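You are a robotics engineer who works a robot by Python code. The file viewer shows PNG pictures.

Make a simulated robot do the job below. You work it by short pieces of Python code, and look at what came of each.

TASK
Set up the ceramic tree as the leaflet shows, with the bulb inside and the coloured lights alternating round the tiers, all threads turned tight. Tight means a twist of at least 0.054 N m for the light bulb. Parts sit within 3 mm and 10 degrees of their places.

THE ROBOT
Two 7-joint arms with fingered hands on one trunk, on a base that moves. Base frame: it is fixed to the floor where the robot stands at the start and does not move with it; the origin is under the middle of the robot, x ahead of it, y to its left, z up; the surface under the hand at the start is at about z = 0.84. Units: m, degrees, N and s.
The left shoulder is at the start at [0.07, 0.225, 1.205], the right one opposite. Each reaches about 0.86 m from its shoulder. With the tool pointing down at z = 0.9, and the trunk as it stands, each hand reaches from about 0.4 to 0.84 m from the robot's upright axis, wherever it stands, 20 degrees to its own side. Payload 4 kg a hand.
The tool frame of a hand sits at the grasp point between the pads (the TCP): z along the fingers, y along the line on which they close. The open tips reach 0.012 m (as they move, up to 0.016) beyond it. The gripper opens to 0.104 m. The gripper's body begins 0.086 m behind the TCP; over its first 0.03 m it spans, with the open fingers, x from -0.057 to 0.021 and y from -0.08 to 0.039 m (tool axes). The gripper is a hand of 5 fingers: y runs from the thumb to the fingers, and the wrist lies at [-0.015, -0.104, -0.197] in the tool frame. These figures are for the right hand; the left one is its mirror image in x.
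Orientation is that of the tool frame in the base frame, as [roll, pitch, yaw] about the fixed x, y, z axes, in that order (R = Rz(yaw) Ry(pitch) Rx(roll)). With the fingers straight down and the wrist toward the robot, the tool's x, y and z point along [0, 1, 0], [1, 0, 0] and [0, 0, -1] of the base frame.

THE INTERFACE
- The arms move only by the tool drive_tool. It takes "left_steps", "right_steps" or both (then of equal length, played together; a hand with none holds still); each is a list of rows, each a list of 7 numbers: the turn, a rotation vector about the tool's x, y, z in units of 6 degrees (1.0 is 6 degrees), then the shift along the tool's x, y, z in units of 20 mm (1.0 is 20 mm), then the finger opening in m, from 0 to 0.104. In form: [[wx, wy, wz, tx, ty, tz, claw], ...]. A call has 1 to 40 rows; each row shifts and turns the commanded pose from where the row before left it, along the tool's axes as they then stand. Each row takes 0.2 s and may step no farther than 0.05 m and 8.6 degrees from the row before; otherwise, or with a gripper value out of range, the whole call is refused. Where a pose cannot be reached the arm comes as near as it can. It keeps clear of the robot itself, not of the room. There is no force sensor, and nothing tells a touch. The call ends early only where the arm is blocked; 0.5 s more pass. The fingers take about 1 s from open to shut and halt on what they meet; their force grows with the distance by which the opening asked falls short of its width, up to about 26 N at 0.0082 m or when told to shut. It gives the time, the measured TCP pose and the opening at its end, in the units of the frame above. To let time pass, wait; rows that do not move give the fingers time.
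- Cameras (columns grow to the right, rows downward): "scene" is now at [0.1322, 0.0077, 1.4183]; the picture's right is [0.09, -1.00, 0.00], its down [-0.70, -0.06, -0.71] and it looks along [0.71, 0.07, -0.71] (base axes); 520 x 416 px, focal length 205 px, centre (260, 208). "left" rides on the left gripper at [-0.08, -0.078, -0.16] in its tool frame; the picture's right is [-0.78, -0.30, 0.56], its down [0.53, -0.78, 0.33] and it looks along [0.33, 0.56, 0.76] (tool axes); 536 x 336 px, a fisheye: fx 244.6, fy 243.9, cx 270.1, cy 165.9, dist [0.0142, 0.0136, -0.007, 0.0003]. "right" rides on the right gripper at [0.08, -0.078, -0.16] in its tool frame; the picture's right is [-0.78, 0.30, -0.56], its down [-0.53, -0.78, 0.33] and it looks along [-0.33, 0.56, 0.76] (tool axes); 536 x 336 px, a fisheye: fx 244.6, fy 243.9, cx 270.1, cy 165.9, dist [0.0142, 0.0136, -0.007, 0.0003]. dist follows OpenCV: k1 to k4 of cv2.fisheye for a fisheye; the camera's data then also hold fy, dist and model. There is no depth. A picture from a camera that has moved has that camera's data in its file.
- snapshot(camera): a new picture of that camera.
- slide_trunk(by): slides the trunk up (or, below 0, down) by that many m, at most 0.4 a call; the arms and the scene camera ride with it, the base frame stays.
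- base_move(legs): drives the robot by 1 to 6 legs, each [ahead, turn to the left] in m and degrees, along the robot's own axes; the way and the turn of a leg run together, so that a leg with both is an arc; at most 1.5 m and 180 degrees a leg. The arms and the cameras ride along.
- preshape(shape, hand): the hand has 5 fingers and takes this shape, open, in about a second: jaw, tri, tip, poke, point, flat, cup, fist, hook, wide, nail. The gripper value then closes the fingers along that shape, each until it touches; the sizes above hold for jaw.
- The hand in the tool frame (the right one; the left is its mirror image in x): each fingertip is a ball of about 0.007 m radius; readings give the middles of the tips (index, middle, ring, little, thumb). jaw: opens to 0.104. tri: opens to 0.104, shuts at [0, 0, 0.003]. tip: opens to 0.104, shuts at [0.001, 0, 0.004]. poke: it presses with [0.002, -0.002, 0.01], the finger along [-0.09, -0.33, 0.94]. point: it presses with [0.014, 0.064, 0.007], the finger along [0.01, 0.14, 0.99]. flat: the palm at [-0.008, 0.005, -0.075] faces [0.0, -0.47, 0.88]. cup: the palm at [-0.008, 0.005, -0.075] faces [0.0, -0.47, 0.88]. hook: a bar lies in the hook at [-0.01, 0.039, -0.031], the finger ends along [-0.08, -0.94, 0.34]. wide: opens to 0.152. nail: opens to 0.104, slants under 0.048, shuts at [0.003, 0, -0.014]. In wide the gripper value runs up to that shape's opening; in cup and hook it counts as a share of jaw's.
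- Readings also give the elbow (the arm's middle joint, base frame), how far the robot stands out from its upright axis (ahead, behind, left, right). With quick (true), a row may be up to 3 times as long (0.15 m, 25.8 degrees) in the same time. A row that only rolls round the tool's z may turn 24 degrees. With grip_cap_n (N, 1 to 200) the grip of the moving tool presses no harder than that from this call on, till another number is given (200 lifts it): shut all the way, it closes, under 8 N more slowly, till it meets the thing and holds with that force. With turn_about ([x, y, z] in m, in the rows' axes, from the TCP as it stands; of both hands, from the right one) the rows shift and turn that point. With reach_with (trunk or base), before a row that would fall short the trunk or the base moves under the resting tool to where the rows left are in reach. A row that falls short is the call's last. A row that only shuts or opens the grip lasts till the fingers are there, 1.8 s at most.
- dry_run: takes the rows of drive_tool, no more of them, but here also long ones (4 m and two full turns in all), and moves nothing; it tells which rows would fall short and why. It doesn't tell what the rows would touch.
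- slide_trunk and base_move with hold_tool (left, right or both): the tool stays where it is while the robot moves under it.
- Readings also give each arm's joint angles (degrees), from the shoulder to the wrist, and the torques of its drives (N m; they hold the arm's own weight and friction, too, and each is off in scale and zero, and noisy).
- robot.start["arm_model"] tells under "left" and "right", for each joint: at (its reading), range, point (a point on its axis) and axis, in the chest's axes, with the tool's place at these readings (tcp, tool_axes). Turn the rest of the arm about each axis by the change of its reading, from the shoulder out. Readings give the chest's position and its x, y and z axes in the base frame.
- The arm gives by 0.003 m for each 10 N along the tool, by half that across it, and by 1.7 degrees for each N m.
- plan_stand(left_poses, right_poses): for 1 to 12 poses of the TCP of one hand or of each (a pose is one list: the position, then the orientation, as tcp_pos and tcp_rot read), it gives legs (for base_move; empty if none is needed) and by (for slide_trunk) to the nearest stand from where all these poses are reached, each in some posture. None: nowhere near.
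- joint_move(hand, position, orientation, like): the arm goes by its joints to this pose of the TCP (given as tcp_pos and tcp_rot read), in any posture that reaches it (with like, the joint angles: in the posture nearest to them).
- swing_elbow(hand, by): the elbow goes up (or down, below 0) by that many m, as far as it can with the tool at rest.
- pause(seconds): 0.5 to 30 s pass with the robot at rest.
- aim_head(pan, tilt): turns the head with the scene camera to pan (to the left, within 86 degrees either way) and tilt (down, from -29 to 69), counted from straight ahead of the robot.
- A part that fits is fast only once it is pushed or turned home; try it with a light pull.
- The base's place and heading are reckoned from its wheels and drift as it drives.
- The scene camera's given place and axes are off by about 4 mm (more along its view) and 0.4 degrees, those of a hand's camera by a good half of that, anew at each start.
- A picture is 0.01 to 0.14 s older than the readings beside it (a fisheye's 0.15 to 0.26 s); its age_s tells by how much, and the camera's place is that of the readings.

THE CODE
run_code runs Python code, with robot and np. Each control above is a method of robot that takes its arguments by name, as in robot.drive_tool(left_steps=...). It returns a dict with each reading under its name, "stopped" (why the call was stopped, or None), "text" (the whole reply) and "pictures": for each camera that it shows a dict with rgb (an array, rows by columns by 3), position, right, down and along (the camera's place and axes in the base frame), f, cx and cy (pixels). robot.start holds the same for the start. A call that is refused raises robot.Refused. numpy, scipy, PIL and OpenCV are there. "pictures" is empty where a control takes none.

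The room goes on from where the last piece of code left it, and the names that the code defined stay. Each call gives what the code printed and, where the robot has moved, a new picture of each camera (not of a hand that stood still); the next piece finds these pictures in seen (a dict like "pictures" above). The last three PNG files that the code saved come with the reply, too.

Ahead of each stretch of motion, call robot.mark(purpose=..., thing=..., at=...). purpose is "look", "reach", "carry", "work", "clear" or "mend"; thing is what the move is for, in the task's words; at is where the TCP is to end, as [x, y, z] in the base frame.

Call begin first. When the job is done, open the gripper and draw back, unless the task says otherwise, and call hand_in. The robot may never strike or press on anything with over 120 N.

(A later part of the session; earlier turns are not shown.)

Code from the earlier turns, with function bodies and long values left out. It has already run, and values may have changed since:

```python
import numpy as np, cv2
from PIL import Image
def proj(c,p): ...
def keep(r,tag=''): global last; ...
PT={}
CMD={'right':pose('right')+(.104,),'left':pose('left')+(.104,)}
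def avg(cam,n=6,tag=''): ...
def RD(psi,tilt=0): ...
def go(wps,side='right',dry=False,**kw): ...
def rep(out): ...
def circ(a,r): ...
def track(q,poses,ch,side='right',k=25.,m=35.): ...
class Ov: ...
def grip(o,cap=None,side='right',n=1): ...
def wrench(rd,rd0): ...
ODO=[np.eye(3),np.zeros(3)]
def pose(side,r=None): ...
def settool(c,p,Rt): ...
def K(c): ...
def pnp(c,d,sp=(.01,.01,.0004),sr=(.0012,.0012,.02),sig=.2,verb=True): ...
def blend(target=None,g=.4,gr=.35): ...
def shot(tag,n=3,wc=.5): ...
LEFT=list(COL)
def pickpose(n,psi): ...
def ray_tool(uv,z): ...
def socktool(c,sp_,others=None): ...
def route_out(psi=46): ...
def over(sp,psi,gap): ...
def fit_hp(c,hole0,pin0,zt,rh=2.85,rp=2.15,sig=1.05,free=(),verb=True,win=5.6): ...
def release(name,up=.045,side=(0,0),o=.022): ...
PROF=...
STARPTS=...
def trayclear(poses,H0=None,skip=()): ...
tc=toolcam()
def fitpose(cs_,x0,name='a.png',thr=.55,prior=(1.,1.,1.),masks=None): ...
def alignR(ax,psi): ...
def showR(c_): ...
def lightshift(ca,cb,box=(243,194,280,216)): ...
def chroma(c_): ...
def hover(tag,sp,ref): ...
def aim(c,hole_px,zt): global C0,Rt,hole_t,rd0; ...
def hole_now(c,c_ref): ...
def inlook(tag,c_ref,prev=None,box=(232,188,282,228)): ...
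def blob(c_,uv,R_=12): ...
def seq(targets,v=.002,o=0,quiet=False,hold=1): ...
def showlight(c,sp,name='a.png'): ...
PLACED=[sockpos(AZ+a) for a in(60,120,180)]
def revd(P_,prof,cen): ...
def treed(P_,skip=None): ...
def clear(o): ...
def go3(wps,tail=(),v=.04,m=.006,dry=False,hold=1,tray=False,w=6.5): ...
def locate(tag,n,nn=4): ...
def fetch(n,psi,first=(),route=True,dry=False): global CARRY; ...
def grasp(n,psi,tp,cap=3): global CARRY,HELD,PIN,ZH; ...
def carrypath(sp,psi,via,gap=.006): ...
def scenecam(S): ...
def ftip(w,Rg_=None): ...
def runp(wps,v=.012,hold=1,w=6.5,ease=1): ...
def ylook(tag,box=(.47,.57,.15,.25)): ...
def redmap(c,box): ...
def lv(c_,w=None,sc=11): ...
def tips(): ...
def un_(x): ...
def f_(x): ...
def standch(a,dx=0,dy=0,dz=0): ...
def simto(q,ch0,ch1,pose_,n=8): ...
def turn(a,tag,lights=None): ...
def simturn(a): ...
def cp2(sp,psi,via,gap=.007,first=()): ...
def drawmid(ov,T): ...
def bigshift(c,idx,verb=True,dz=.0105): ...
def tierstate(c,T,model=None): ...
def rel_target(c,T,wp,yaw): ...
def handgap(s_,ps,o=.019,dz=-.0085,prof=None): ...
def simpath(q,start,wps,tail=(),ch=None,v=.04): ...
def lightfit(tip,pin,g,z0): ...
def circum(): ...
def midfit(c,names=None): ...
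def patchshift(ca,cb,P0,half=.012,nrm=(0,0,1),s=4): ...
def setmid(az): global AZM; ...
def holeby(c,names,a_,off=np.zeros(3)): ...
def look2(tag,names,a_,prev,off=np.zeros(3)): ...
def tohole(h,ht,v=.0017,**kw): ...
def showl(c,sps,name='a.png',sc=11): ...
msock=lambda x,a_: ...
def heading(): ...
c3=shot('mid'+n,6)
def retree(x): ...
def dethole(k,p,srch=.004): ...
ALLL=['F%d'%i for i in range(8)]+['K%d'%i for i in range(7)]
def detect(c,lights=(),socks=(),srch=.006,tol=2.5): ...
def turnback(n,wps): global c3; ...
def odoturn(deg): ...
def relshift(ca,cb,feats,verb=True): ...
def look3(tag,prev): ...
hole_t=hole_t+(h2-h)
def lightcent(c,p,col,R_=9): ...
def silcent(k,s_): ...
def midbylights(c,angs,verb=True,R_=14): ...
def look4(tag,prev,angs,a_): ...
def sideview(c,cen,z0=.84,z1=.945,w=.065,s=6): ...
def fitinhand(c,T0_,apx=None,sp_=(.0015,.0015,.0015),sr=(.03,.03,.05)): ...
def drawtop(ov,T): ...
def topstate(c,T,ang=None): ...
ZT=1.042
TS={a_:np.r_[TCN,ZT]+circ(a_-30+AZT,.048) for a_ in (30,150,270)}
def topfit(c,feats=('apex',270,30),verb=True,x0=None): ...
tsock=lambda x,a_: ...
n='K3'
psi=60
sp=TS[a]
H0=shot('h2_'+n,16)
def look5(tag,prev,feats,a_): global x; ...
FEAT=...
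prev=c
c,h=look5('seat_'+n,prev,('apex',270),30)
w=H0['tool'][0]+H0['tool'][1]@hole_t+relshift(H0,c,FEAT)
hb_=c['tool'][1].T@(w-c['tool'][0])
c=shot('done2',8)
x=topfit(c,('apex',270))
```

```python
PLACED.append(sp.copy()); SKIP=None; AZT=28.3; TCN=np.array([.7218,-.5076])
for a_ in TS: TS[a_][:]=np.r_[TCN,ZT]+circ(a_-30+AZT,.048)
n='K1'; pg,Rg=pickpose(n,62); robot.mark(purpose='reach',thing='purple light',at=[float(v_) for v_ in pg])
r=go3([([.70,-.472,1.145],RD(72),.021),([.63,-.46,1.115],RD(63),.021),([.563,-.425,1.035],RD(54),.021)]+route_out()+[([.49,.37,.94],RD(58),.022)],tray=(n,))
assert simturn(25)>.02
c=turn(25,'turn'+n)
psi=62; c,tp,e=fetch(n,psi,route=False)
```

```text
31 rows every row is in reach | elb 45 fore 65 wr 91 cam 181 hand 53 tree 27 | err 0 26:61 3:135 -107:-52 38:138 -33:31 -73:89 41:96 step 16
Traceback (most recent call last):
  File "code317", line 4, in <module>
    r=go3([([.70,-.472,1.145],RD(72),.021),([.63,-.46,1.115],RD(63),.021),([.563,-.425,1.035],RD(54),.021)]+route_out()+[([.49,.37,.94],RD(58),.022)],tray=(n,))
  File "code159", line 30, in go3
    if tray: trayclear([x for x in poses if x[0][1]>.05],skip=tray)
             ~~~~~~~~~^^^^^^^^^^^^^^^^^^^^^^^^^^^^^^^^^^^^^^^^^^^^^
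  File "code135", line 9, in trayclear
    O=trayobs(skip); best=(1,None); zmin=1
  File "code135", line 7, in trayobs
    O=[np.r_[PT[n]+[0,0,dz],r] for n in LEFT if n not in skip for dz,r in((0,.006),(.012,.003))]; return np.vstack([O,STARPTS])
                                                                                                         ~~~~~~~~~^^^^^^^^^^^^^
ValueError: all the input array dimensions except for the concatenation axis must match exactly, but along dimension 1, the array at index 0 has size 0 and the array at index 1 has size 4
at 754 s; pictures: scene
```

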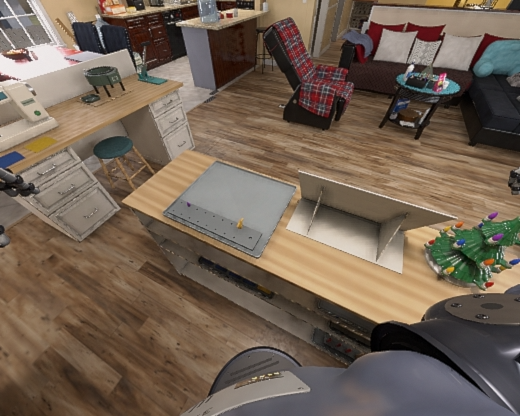

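```python
def trayobs(skip=()):
    O=[np.r_[PT[n]+[0,0,dz],r] for n in LEFT if n not in skip for dz,r in((0,.006),(.012,.003))]; return np.vstack(O+[STARPTS])
w_=[([.70,-.472,1.145],RD(72),.021),([.63,-.46,1.115],RD(63),.021),([.563,-.425,1.035],RD(54),.021)]+route_out()+[([.49,.375,.94],RD(58),.022)]
o,P_=simpath(last['right_joint angles'],CMD['right'],w_); q=o[-1]['q']; out=[]
for t in np.linspace(0,25,10)[1:]: oo=track(q,[P_[-1]],standch(t),k=0); q=oo[-1]['q']; out+=oo
print(rep(out)); assert min(min(clear(x_).values()) for x_ in out)>.02
r=go3(w_,tray=(n,))
assert simturn(25)>.015
c=turn(25,'turn'+n)
psi=62; c,tp,e=fetch(n,psi,route=False)
```

```text
elb 35 fore 55 wr 223 cam 346 hand 272 tree 200 | err 0 49:60 7:41 -67:-59 60:88 30:31 -68:-61 42:56 step 4
31 rows every row is in reach | elb 45 fore 65 wr 91 cam 181 hand 53 tree 27 | err 0 26:61 2:135 -107:-52 38:138 -33:32 -73:89 40:96 step 16
   nearest thing 28 mm (4, (np.int64(5), np.int64(0))) lowest knuckle 0.9290 cam [0.379 0.352 1.1  ]
t 760.8  pos [0.4903 0.3758 0.9405] err [0.3 0.8 0.5] open 0.0217 q [65.0, 3.6, -75.8, 55.4, 37.2, -56.9, 44.6]
turn sim elb 37 fore 57 wr 223 cam 346 hand 272 tree 200 | err 0 56:64 8:43 -75:-70 60:88 34:37 -64:-58 47:62 step 5
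t 765.1  [0.0257, -0.1267, 69.0] pos [0.4956 0.3716 0.9411] q [55.7, 43.3, -68.9, 87.7, 34.0, -64.4, 61.0] open 0.0217
pnp n 10 d mm [-7.7  6.3  0.2] deg [ 0.02 -0.01  0.91] rms px 0.2
pnp n 12 d mm [ 0.  -0.  -0.1] deg [ 0.02 -0.02  0.02] rms px 0.19
ODO [-0.3183 -1.6738] 1.1 pose [0.4883 0.3784 0.9403] psi 58.41 tilt [ 0.17 -0.03 -0.  ]
6 rows every row is in reach | elb 39 fore 59 wr 230 cam 352 hand 282 tree 200 | err 0 57:61 26:42 -70:-69 53:85 35:40 -63:-50 45:59 step 13
   nearest thing 143 mm (0, (np.int64(18), np.int64(0))) lowest knuckle 0.8858 cam [0.395 0.438 1.057]
t 766.9  pos [0.503  0.4675 0.898 ] err [-0.9 -1.5  1.2] open 0.0217 q [59.5, 26.2, -68.5, 54.2, 38.4, -50.1, 44.7]
pnp n 8 d mm [ 2.5 -1.3 -0.7] deg [-0.   -0.02 -0.28] rms px 0.11
   K1 in tool [ 2.8  1.4 28.7]
at 767 s; pictures: scene, right, left
```

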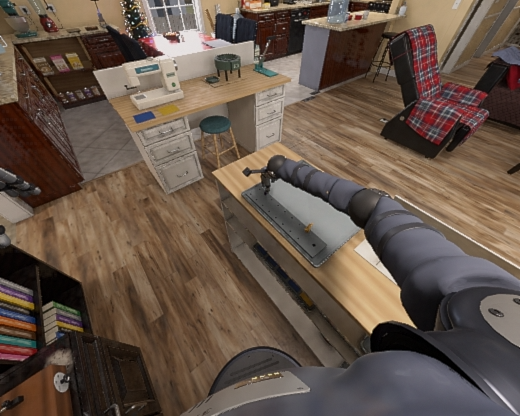

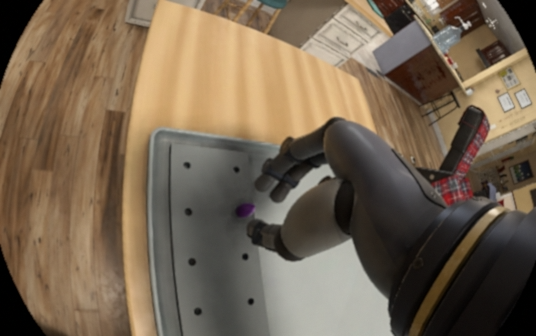

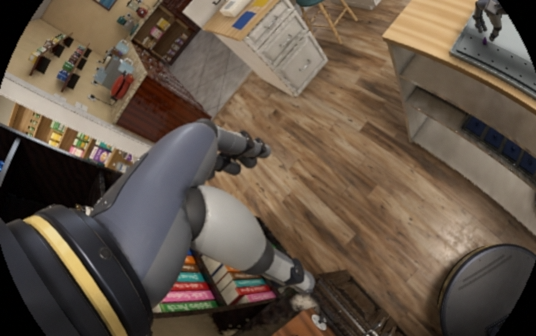

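```python
blend(tp,.55,.3); a=270; sp=TS[a]; DEST=sp+[0,0,.016]; c2=grasp(n,psi,tp,cap=7)
```

```text
6 rows every row is in reach | elb 86 fore 106 wr 284 cam 407 hand 357 tree 200 | err 0 59:60 23:26 -69:-69 48:53 38:39 -50:-46 43:44 step 2
t 768.6  pos [0.5016 0.4696 0.8739] err [-2.2  0.6  1.1] open 0.0209 q [58.2, 23.5, -68.5, 48.9, 38.2, -46.4, 43.1]
pnp n 6 d mm [ 3.  -1.5 -1.2] deg [-0.   -0.01 -0.3 ] rms px 0.13
   K1 in tool [0.3 0.  4.3]
t 770.7 open 0.003 tips [[8.1, 9.5, 4.3], [-8.4, 8.3, 3.7], [0.3, -10.2, 3.2]] 
pnp n 6 d mm [ 1.2 -1.  -0.3] deg [ 0.   -0.01 -0.27] rms px 0.11
   K1 in tool [-0.5 -0.1  5.3]
t 772.0 stopped None pos [0.5002 0.4714 0.9054] err mm [-3.7  2.5 -1.4] deg [0.  0.1 0.3] open 0.0034 q [60.8, 26.1, -69.5, 54.5, 39.6, -50.8, 44.4]
   tips [[8.7, 7.6, 4.1], [-8.4, 8.3, 3.7], [0.3, -10.2, 3.2]] held [-0.1 -0. ] 4.8
at 772 s; pictures: scene, right, a.png
```

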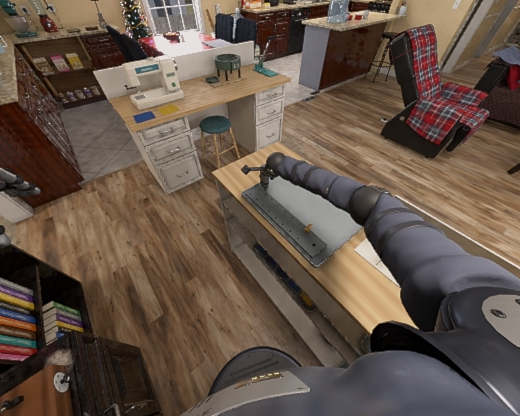

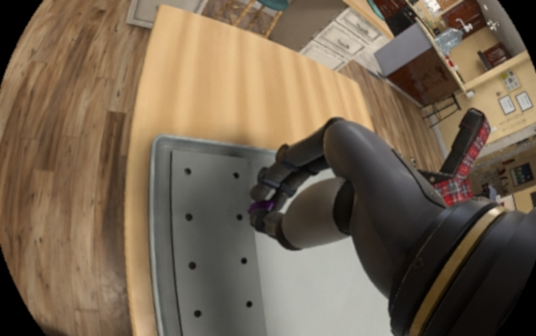

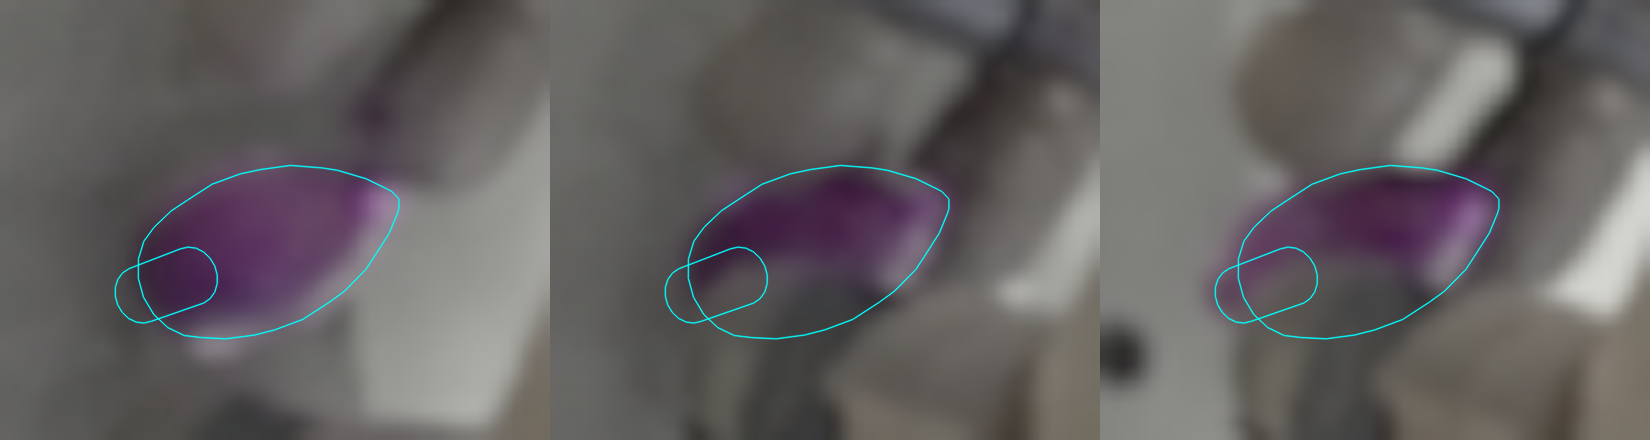

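```python
import inspect
src=inspect.getsourcelines(turnback); print(src)
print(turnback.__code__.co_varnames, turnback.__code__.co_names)
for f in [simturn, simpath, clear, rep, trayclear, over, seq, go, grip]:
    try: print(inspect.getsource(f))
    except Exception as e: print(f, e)
print(pose('right'), CMD['right'], heading(), ODO)
```

```text
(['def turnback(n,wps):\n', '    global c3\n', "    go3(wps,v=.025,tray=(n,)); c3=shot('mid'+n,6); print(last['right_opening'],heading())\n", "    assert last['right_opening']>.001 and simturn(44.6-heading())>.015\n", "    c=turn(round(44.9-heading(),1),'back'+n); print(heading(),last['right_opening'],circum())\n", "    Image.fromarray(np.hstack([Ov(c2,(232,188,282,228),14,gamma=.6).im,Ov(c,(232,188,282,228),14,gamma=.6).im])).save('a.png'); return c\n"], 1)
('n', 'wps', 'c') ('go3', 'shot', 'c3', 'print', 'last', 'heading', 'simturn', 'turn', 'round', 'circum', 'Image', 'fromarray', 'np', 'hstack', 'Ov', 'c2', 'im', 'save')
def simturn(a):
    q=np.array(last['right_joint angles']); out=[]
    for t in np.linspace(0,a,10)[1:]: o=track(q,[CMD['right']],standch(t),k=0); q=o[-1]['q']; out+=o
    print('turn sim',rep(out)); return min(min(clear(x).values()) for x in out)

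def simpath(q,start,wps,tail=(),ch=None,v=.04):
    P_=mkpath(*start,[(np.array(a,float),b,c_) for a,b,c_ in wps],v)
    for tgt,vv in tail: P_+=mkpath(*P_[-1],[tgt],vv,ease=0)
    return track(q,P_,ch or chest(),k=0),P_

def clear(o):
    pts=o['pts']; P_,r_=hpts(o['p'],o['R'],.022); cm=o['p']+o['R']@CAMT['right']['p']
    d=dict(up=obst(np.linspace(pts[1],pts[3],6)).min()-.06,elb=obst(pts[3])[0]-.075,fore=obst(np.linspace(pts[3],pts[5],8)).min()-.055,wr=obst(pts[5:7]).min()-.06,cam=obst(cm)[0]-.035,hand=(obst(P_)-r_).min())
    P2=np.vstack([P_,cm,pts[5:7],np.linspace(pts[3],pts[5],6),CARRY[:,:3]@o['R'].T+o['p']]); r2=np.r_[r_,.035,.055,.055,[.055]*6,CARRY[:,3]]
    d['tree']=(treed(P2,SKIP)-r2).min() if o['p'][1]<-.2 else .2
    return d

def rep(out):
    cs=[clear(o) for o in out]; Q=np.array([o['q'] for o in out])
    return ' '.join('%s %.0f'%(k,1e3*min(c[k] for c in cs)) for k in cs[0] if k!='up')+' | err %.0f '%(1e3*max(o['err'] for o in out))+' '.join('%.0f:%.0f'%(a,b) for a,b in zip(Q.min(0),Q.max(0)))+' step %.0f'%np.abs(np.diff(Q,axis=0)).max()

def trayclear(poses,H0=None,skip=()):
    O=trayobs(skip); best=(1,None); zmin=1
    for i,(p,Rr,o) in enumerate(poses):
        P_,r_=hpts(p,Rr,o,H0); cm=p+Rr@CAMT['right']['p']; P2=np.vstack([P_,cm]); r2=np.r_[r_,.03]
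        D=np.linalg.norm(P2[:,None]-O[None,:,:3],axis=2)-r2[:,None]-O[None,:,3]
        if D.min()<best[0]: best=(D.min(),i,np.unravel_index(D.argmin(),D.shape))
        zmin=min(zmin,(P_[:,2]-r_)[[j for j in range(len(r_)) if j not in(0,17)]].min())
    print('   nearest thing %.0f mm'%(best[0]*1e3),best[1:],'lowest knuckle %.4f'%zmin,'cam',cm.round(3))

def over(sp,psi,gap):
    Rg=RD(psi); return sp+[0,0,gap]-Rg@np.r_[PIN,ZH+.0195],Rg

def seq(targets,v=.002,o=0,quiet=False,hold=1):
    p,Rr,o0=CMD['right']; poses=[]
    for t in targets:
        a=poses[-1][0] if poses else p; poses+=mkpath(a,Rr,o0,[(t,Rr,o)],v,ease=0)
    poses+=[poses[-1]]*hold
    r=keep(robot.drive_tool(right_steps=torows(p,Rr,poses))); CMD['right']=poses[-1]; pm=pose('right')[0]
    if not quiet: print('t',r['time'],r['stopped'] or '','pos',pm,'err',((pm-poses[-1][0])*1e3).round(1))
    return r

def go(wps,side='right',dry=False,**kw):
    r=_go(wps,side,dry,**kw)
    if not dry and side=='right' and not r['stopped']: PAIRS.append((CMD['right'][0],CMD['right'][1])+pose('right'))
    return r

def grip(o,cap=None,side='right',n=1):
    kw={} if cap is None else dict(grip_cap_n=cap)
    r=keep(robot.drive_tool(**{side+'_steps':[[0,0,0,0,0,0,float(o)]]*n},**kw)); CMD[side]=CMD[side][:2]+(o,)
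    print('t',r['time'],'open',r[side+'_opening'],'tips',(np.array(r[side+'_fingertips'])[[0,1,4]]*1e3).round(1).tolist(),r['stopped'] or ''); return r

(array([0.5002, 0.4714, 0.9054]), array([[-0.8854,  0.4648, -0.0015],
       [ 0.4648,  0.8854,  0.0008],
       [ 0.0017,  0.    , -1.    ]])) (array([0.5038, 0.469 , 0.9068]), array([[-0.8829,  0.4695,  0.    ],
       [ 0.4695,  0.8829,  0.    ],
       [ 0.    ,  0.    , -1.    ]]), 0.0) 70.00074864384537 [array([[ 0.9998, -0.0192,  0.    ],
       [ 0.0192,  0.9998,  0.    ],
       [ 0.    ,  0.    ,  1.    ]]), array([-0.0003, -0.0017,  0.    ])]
at 772 s; pictures: none, as the robot has not moved
```

```python
o,P_=simpath(last['right_joint angles'],CMD['right'],[([.497,.44,.926],RD(60),0),([.49,.375,.935],RD(58),0)],v=.025); print(rep(o))
c=turnback(n,[([.497,.44,.926],RD(60),0),([.49,.375,.935],RD(58),0)])
```

```text
elb 35 fore 55 wr 223 cam 346 hand 272 tree 200 | err 0 55:61 27:43 -69:-69 57:87 34:39 -64:-52 46:61 step 7
8 rows every row is in reach | elb 35 fore 55 wr 223 cam 346 hand 272 tree 200 | err 0 55:61 27:43 -69:-69 57:87 34:39 -64:-52 46:61 step 7
   nearest thing 134 mm (6, (np.int64(19), np.int64(0))) lowest knuckle 0.8992 cam [0.379 0.352 1.095]
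t 773.9  pos [0.4879 0.377  0.9342] err [-2.1  2.  -0.8] open 0.0033 q [54.8, 43.1, -68.6, 87.3, 33.2, -63.8, 61.2]
0.0033 70.00074864384537
turn sim elb 40 fore 60 wr 223 cam 346 hand 272 tree 200 | err 0 56:64 3:39 -75:-69 54:84 33:36 -64:-56 44:59 step 5
t 778.6  [0.0213, -0.1307, 44.2] pos [0.4832 0.3798 0.9348] q [63.3, 3.1, -73.8, 54.7, 35.5, -56.6, 43.7] open 0.0025
pnp n 11 d mm [ 6.4 -5.6 -0.5] deg [ 0.01 -0.01 -0.82] rms px 0.1
pnp n 12 d mm [ 0.1  0.  -0.2] deg [ 0.03 -0.01  0.03] rms px 0.1
ODO [ 0.9396 -0.5951] 0.31 pose [0.4909 0.3746 0.9334] psi 57.98 tilt [ 0.21  0.01 -0.  ]
44.51216518952488 0.0025 [1.282  2.0189]
at 779 s; pictures: scene, right, left, a.png
```

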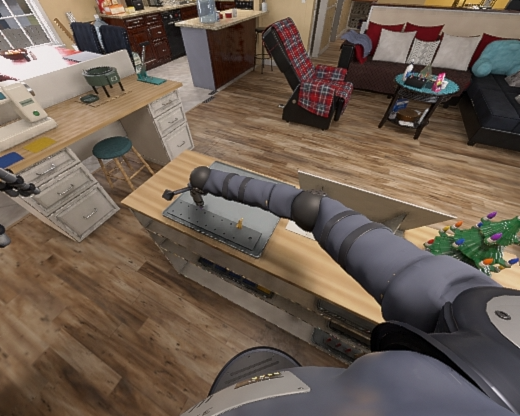

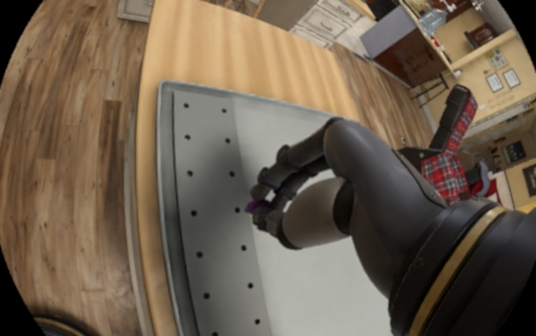

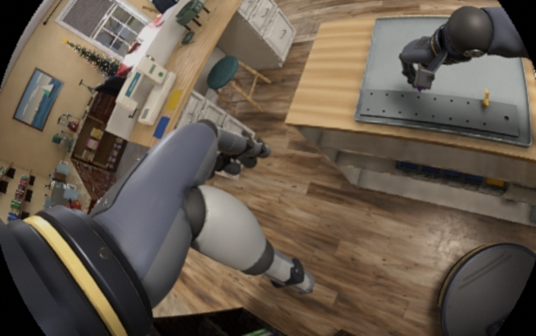

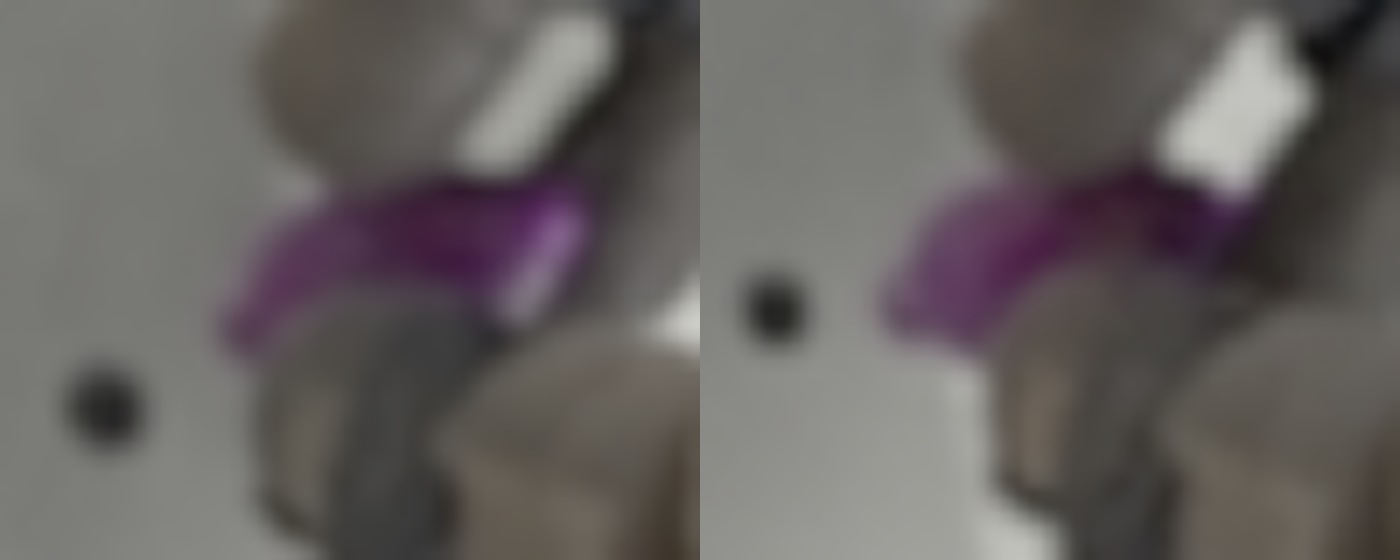

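```python
print(c2['rd']['right_opening'],c3['rd']['right_opening'],last['right_opening'])
for cc in (c2,c3,c): print((np.array(cc['rd']['right_fingertips'])[[0,1,4]]*1e3).round(1).tolist())
c4=shot('chk',10)
box=(232,182,288,228)
Image.fromarray(np.vstack([np.hstack([Ov(c2,box,12,gamma=.6).im,Ov(c3,box,12,gamma=.6).im]),np.hstack([Ov(c,box,12,gamma=.6).im,Ov(c4,box,12,gamma=.6).im])])).save('a.png')
L=avg('left',10,'chkL'); S=avg('scene',10,'chkS')
Image.fromarray(np.hstack([Ov(L,(395,60,445,105),14,gamma=.7).im,Ov(S,(180,180,230,225),14,gamma=.7).im])).save('b.png')
print(PROF)
```

```text
0.0034 0.0033 0.0025
[[8.7, 7.6, 4.1], [-8.4, 8.3, 3.7], [0.3, -10.2, 3.2]]
[[8.5, 8.7, 2.2], [-7.9, 8.5, 3.6], [0.3, -10.2, 3.2]]
[[9.3, 8.6, 3.9], [-8.9, 4.0, 2.0], [-1.0, -8.1, 2.6]]
[[-0.0178  0.0023]
 [-0.0096  0.0023]
 [-0.0095  0.0049]
 [-0.006   0.0056]
 [-0.002   0.006 ]
 [ 0.002   0.0059]
 [ 0.006   0.0053]
 [ 0.01    0.0042]
 [ 0.014   0.0026]
 [ 0.017   0.0011]
 [ 0.0183  0.0002]]
at 779 s; pictures: a.png, b.png
```

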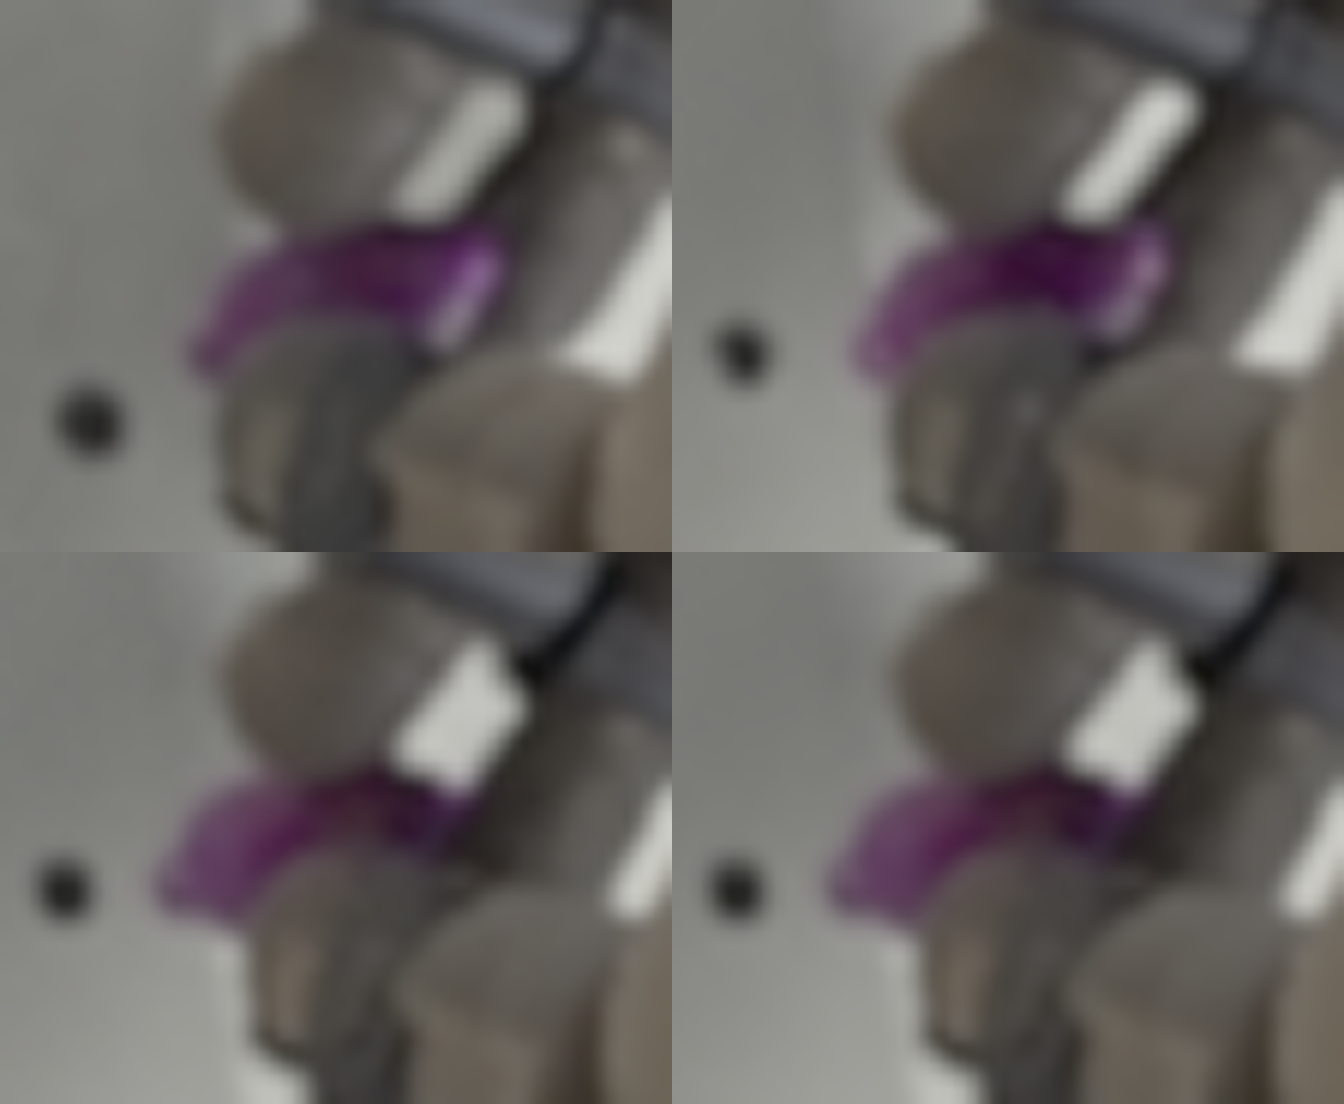

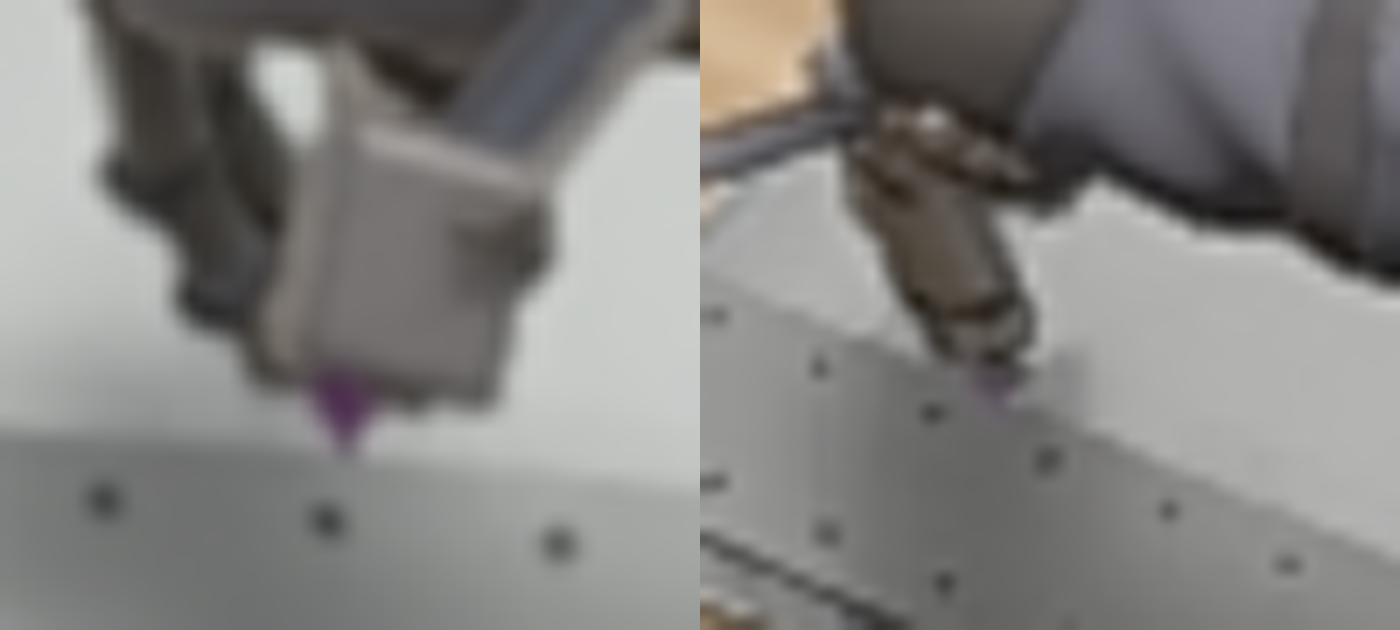

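```python
print([m for m in dir(Ov) if not m.startswith('_')])
box=(236,188,282,222)
Image.fromarray(np.vstack([Ov(c2,box,24,gamma=.6).im,Ov(c4,box,24,gamma=.6).im])).save('a.png')
for cc,tip,pin,g,z0 in ((c2,(273.5,202.5),(250,211),(-.2,.7),5),(c4,(271,203),(247.3,209.5),(1.3,2.),7)):
    lightfit(np.array(tip),np.array(pin),np.array(g),z0)
```

```text
['dot', 'hc', 'line', 'px', 'save']
light [ 0.27 -0.    5.58 -0.01  0.  ] [ 0.4 -0.2  0.2 -0.1  0.5 -0.7  0.6] tilt 0.5 pin end [ 0.4 -0.  23.4]
light [ 1.65  0.58  7.82 -0.04 -0.02] [ 0.5 -0.6  0.3 -0.3  0.2 -1.5  0.8] tilt 2.9 pin end [ 2.4  1.  25.6]
at 779 s; pictures: a.png
```

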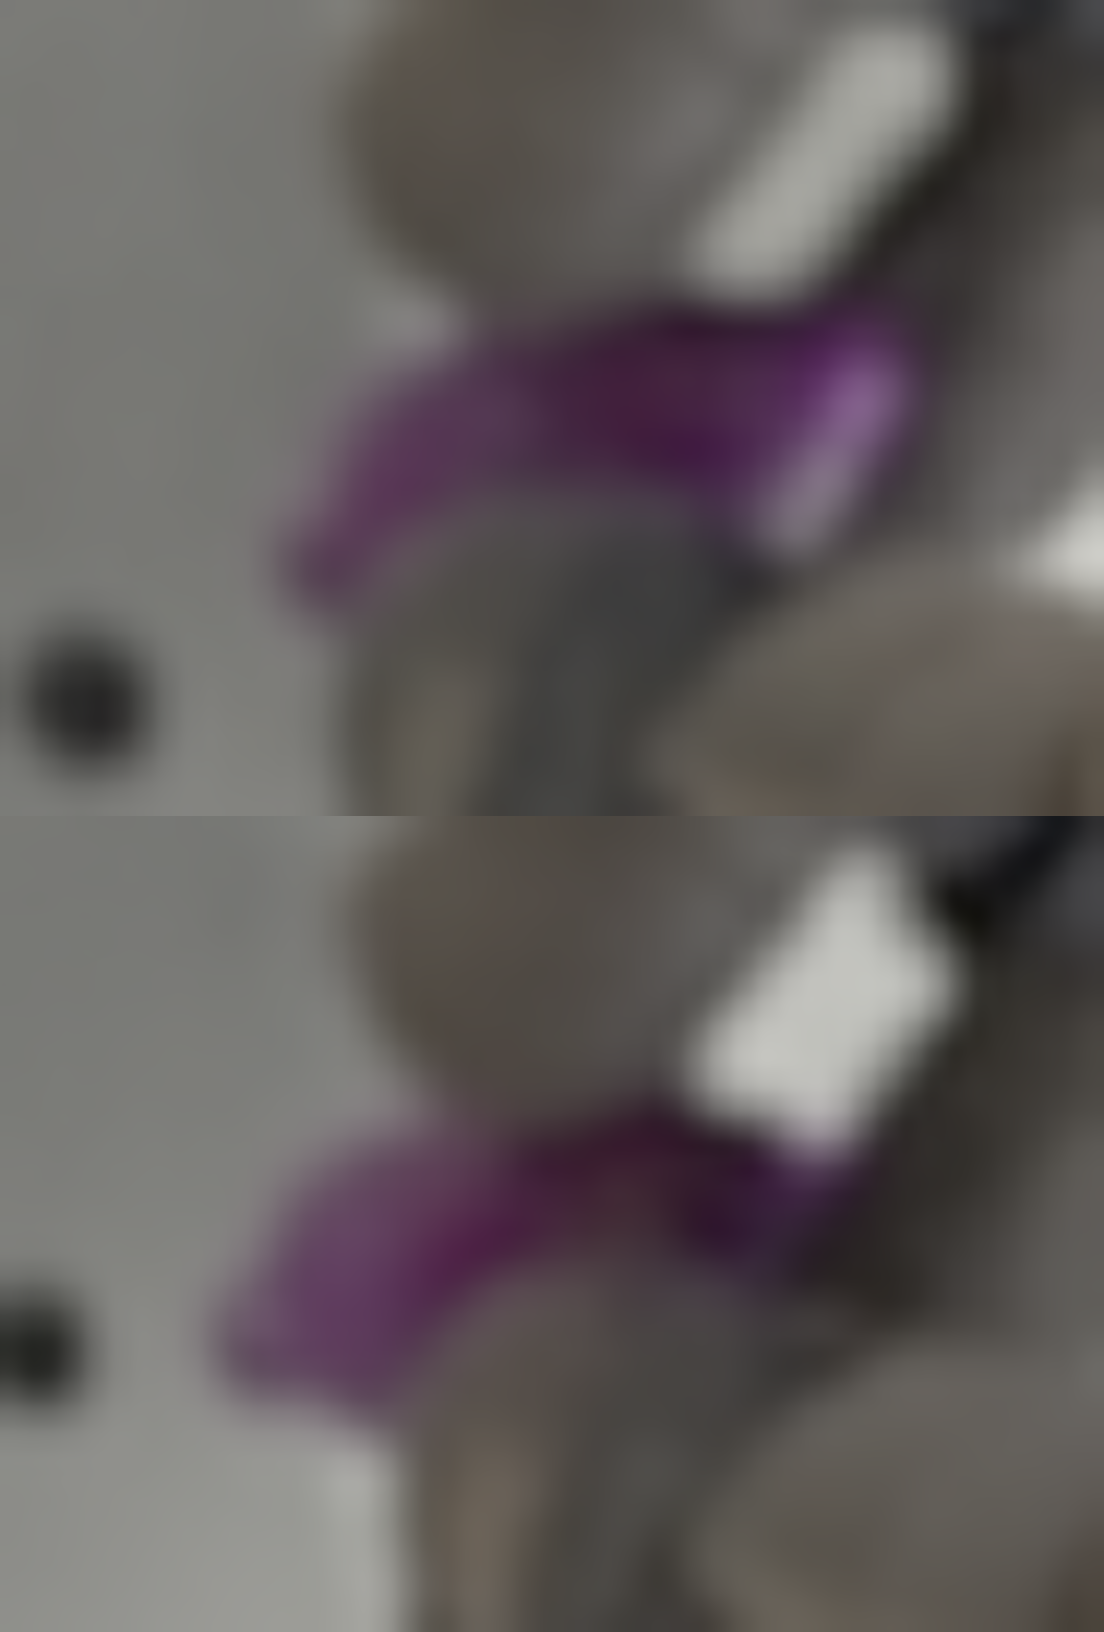

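```python
for k_ in ALLL: print(k_,PT['h'+k_].round(4),PT[k_].round(4))
print(CMD['right'][0],pose('right')[0])
```

```text
F0 [0.4539 0.5101 0.8572] [0.4539 0.5101 0.8687]
F1 [0.4544 0.4684 0.8572] [0.4544 0.4684 0.8684]
F2 [0.455  0.4263 0.8572] [0.455  0.4263 0.8685]
F3 [0.4557 0.3843 0.8572] [0.4557 0.3843 0.8684]
F4 [0.4563 0.3423 0.8572] [0.4563 0.3423 0.8683]
F5 [0.4569 0.3004 0.8572] [0.4569 0.3004 0.8683]
F6 [0.4575 0.2586 0.8572] [0.4575 0.2586 0.8681]
F7 [0.4581 0.2166 0.8572] [0.4581 0.2166 0.868 ]
K0 [0.5037 0.5111 0.8572] [0.5037 0.5111 0.8684]
K1 [0.5044 0.4691 0.8572] [0.5044 0.4691 0.8683]
K2 [0.5052 0.4271 0.8572] [0.5052 0.4271 0.8683]
K3 [0.5057 0.3851 0.8572] [0.5057 0.3851 0.8683]
K4 [0.5062 0.3432 0.8572] [0.5062 0.3432 0.8684]
K5 [0.5069 0.3013 0.8572] [0.5069 0.3013 0.8682]
K6 [0.5076 0.2595 0.8572] [0.5076 0.2595 0.8682]
[0.4909 0.3746 0.9334] [0.4897 0.3742 0.9348]
at 779 s; pictures: none, as the robot has not moved
```

```python
PT['K4']=PT['K4'].copy()
pe=np.array([.0024,.001,.0258]); Rg=RD(57); hp=PT['hK4']; pa=hp+[0,0,.007]-Rg@pe
robot.mark(purpose='mend',thing='purple light',at=[float(x) for x in pa-[0,0,.014]])
go3([(pa+[-.002,.004,.018],Rg,0)],[((pa,Rg,0),.006)],v=.014,tray=('K1',))
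c=shot('mendhov',10); d=detect(c,[],[]); tp=pnp(c,d,sp=(.005,.005,.0007)); settool(c,*tp); h=socktool(c,hp); print('hole in tool',(h*1e3).round(1),proj(tc,h).round(1),last['right_opening'],(np.array(last['right_fingertips'])[[0,1,4]]*1e3).round(1).tolist())
box=(232,188,282,228); ov=Ov(c,box,14,gamma=.6); ov.hc(tc,h,.003)
Image.fromarray(np.hstack([Ov(c4,box,14,gamma=.6).im,ov.im])).save('a.png')
```

```text
10 rows every row is in reach | elb 99 fore 113 wr 186 cam 315 hand 244 tree 200 | err 0 59:63 3:8 -75:-74 54:59 33:36 -56:-53 44:46 step 2
   nearest thing 84 mm (8, (np.int64(20), np.int64(0))) lowest knuckle 0.8790 cam [0.397 0.32  1.05 ]
t 781.2  pos [0.5079 0.3404 0.8905] err [ 0.2 -0.7  0.5] open 0.0041 q [58.5, 8.1, -74.1, 58.1, 32.3, -53.4, 45.4]
pnp n 13 d mm [-0.2  0.4 -0.7] deg [ 0.06 -0.03 -0.09] rms px 0.14
hole in tool [ 1.9  0.3 32.5] [244.  211.7] 0.0041 [[8.5, 9.0, 2.7], [-8.9, 4.0, 2.0], [-0.9, -8.1, 1.9]]
at 781 s; pictures: scene, right, a.png
```

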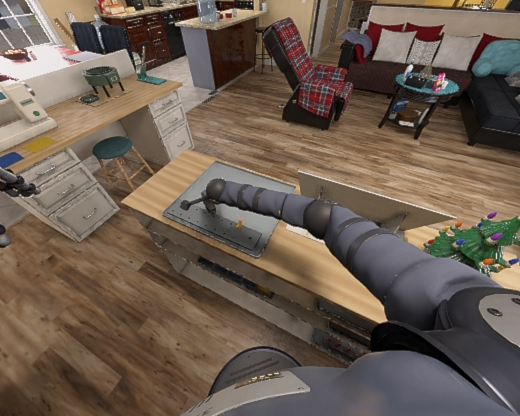

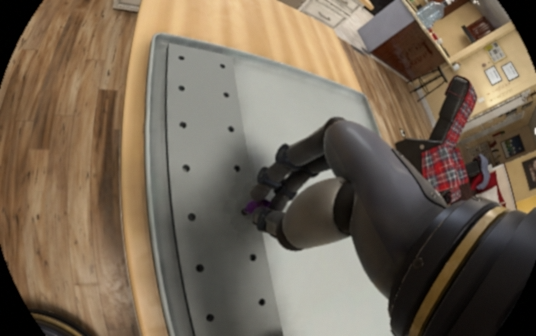

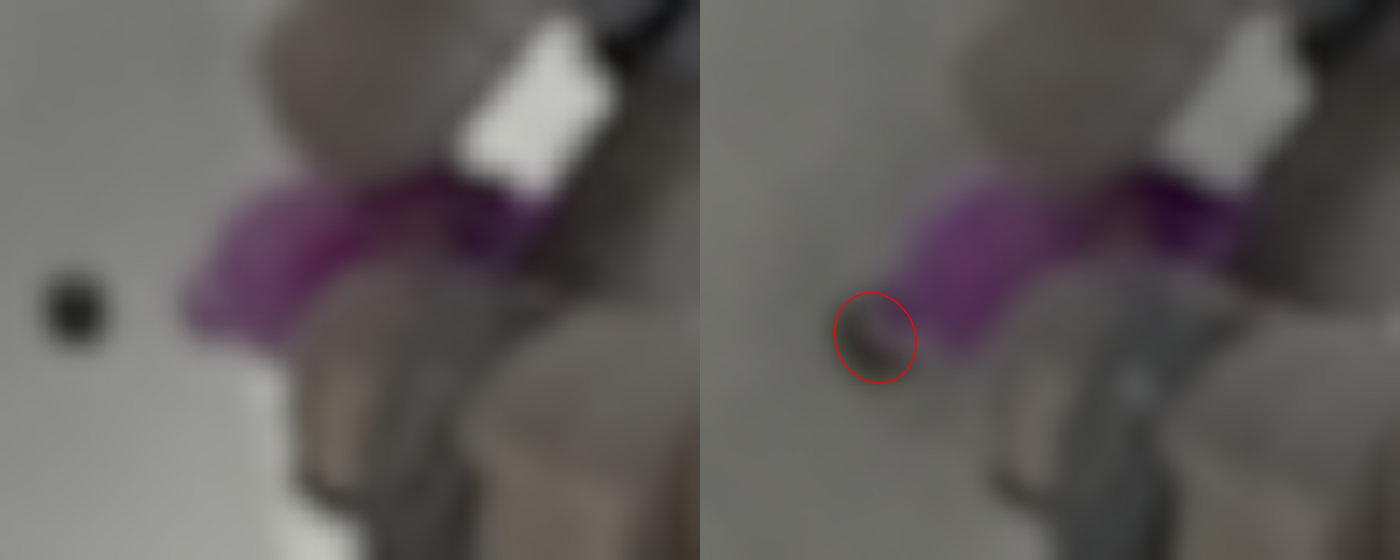

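```python
L=avg('left',12,'mL'); S=avg('scene',12,'mS')
uL=proj(K(L),hp); uS=proj(K(S),hp); print(uL,uS)
bL=tuple(int(v) for v in np.r_[uL-[16,20],uL+[16,10]]); bS=tuple(int(v) for v in np.r_[uS-[16,20],uS+[16,10]]); print(bL,bS)
Image.fromarray(np.hstack([Ov(L,bL,20,gamma=.7).im,Ov(S,bS,20,gamma=.7).im])).save('b.png')
box=(236,194,276,222)
Image.fromarray(Ov(c,box,30,gamma=.6).im).save('a.png')
xx=fit_hp(c,(244,211.7),(246.3,209.8),h[2],rh=3,sig=.95,win=4.2)
for z in (.025,.027,.029,.031): print(z,(ray_tool(xx[2:4],z)*1e3).round(1))
print((ray_tool(xx[:2],h[2])*1e3).round(1))
```

```text
[430.8864  98.3153] [213.8563 213.0206]
(414, 78, 446, 108) (197, 193, 229, 223)
hole [243.71 211.76] pin [245.3  210.29] r [3.   2.15 0.95] rms 2.6
0.025 [ 4.2 -1.2 25. ]
0.027 [ 3.4 -0.3 27. ]
0.029 [ 2.6  0.6 29. ]
0.031 [ 1.8  1.4 31. ]
[ 2.1  0.  32.5]
at 781 s; pictures: b.png, a.png
```

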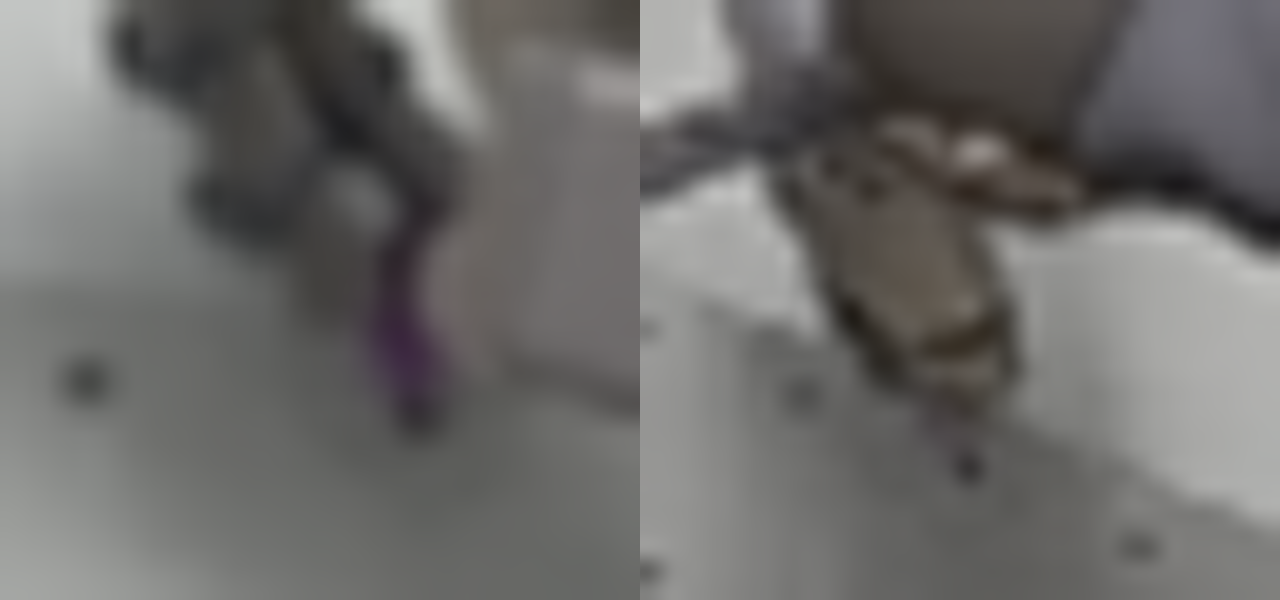

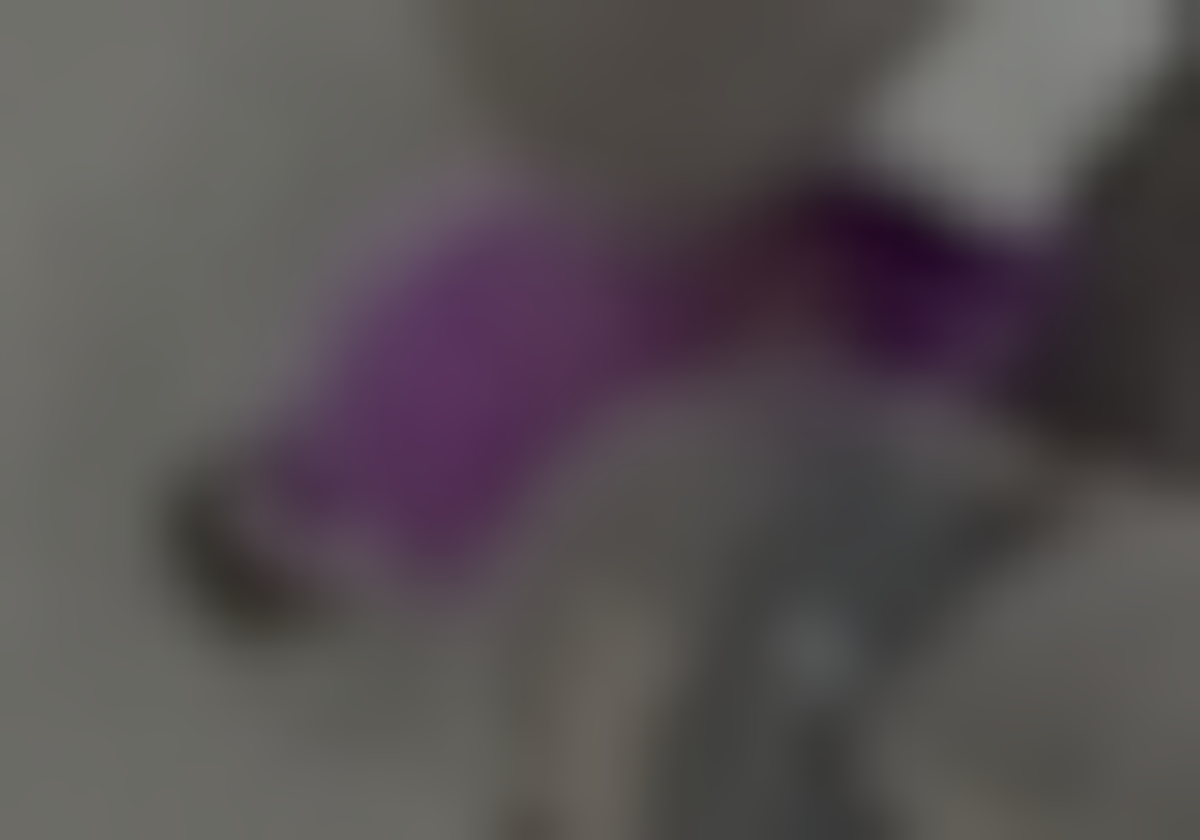

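```python
hh=ray_tool(xx[:2],h[2]); rd0=dict(last); cprev=c
tohole(hh,(.0027,.0005,.0285))
c=shot('mend2',10); d=detect(c,[],[]); tp=pnp(c,d,sp=(.005,.005,.0007)); settool(c,*tp); h=socktool(c,hp); print('hole in tool',(h*1e3).round(1),proj(tc,h).round(1),last['right_opening'],(np.array(last['right_fingertips'])[[0,1,4]]*1e3).round(1).tolist(),wrench(last,rd0)[0])
ov=Ov(c,box,24,gamma=.6); ov.hc(tc,h+[.0002,-.0003,0],.003)
Image.fromarray(np.vstack([Ov(cprev,box,24,gamma=.6).im,ov.im])).save('a.png')
```

```text
t 782.2  err [0.1 0.4 2.7]
pnp n 13 d mm [-0.1 -0.4 -0.9] deg [ 0.04 -0.03 -0.1 ] rms px 0.12
hole in tool [ 3.7  1.4 30. ] [244.2 209.2] 0.0034 [[8.2, 9.0, 3.2], [-9.1, 4.9, 1.5], [0.3, -7.8, 3.2]] [ 0.9  1.7 -2.3]
at 782 s; pictures: scene, right, a.png
```

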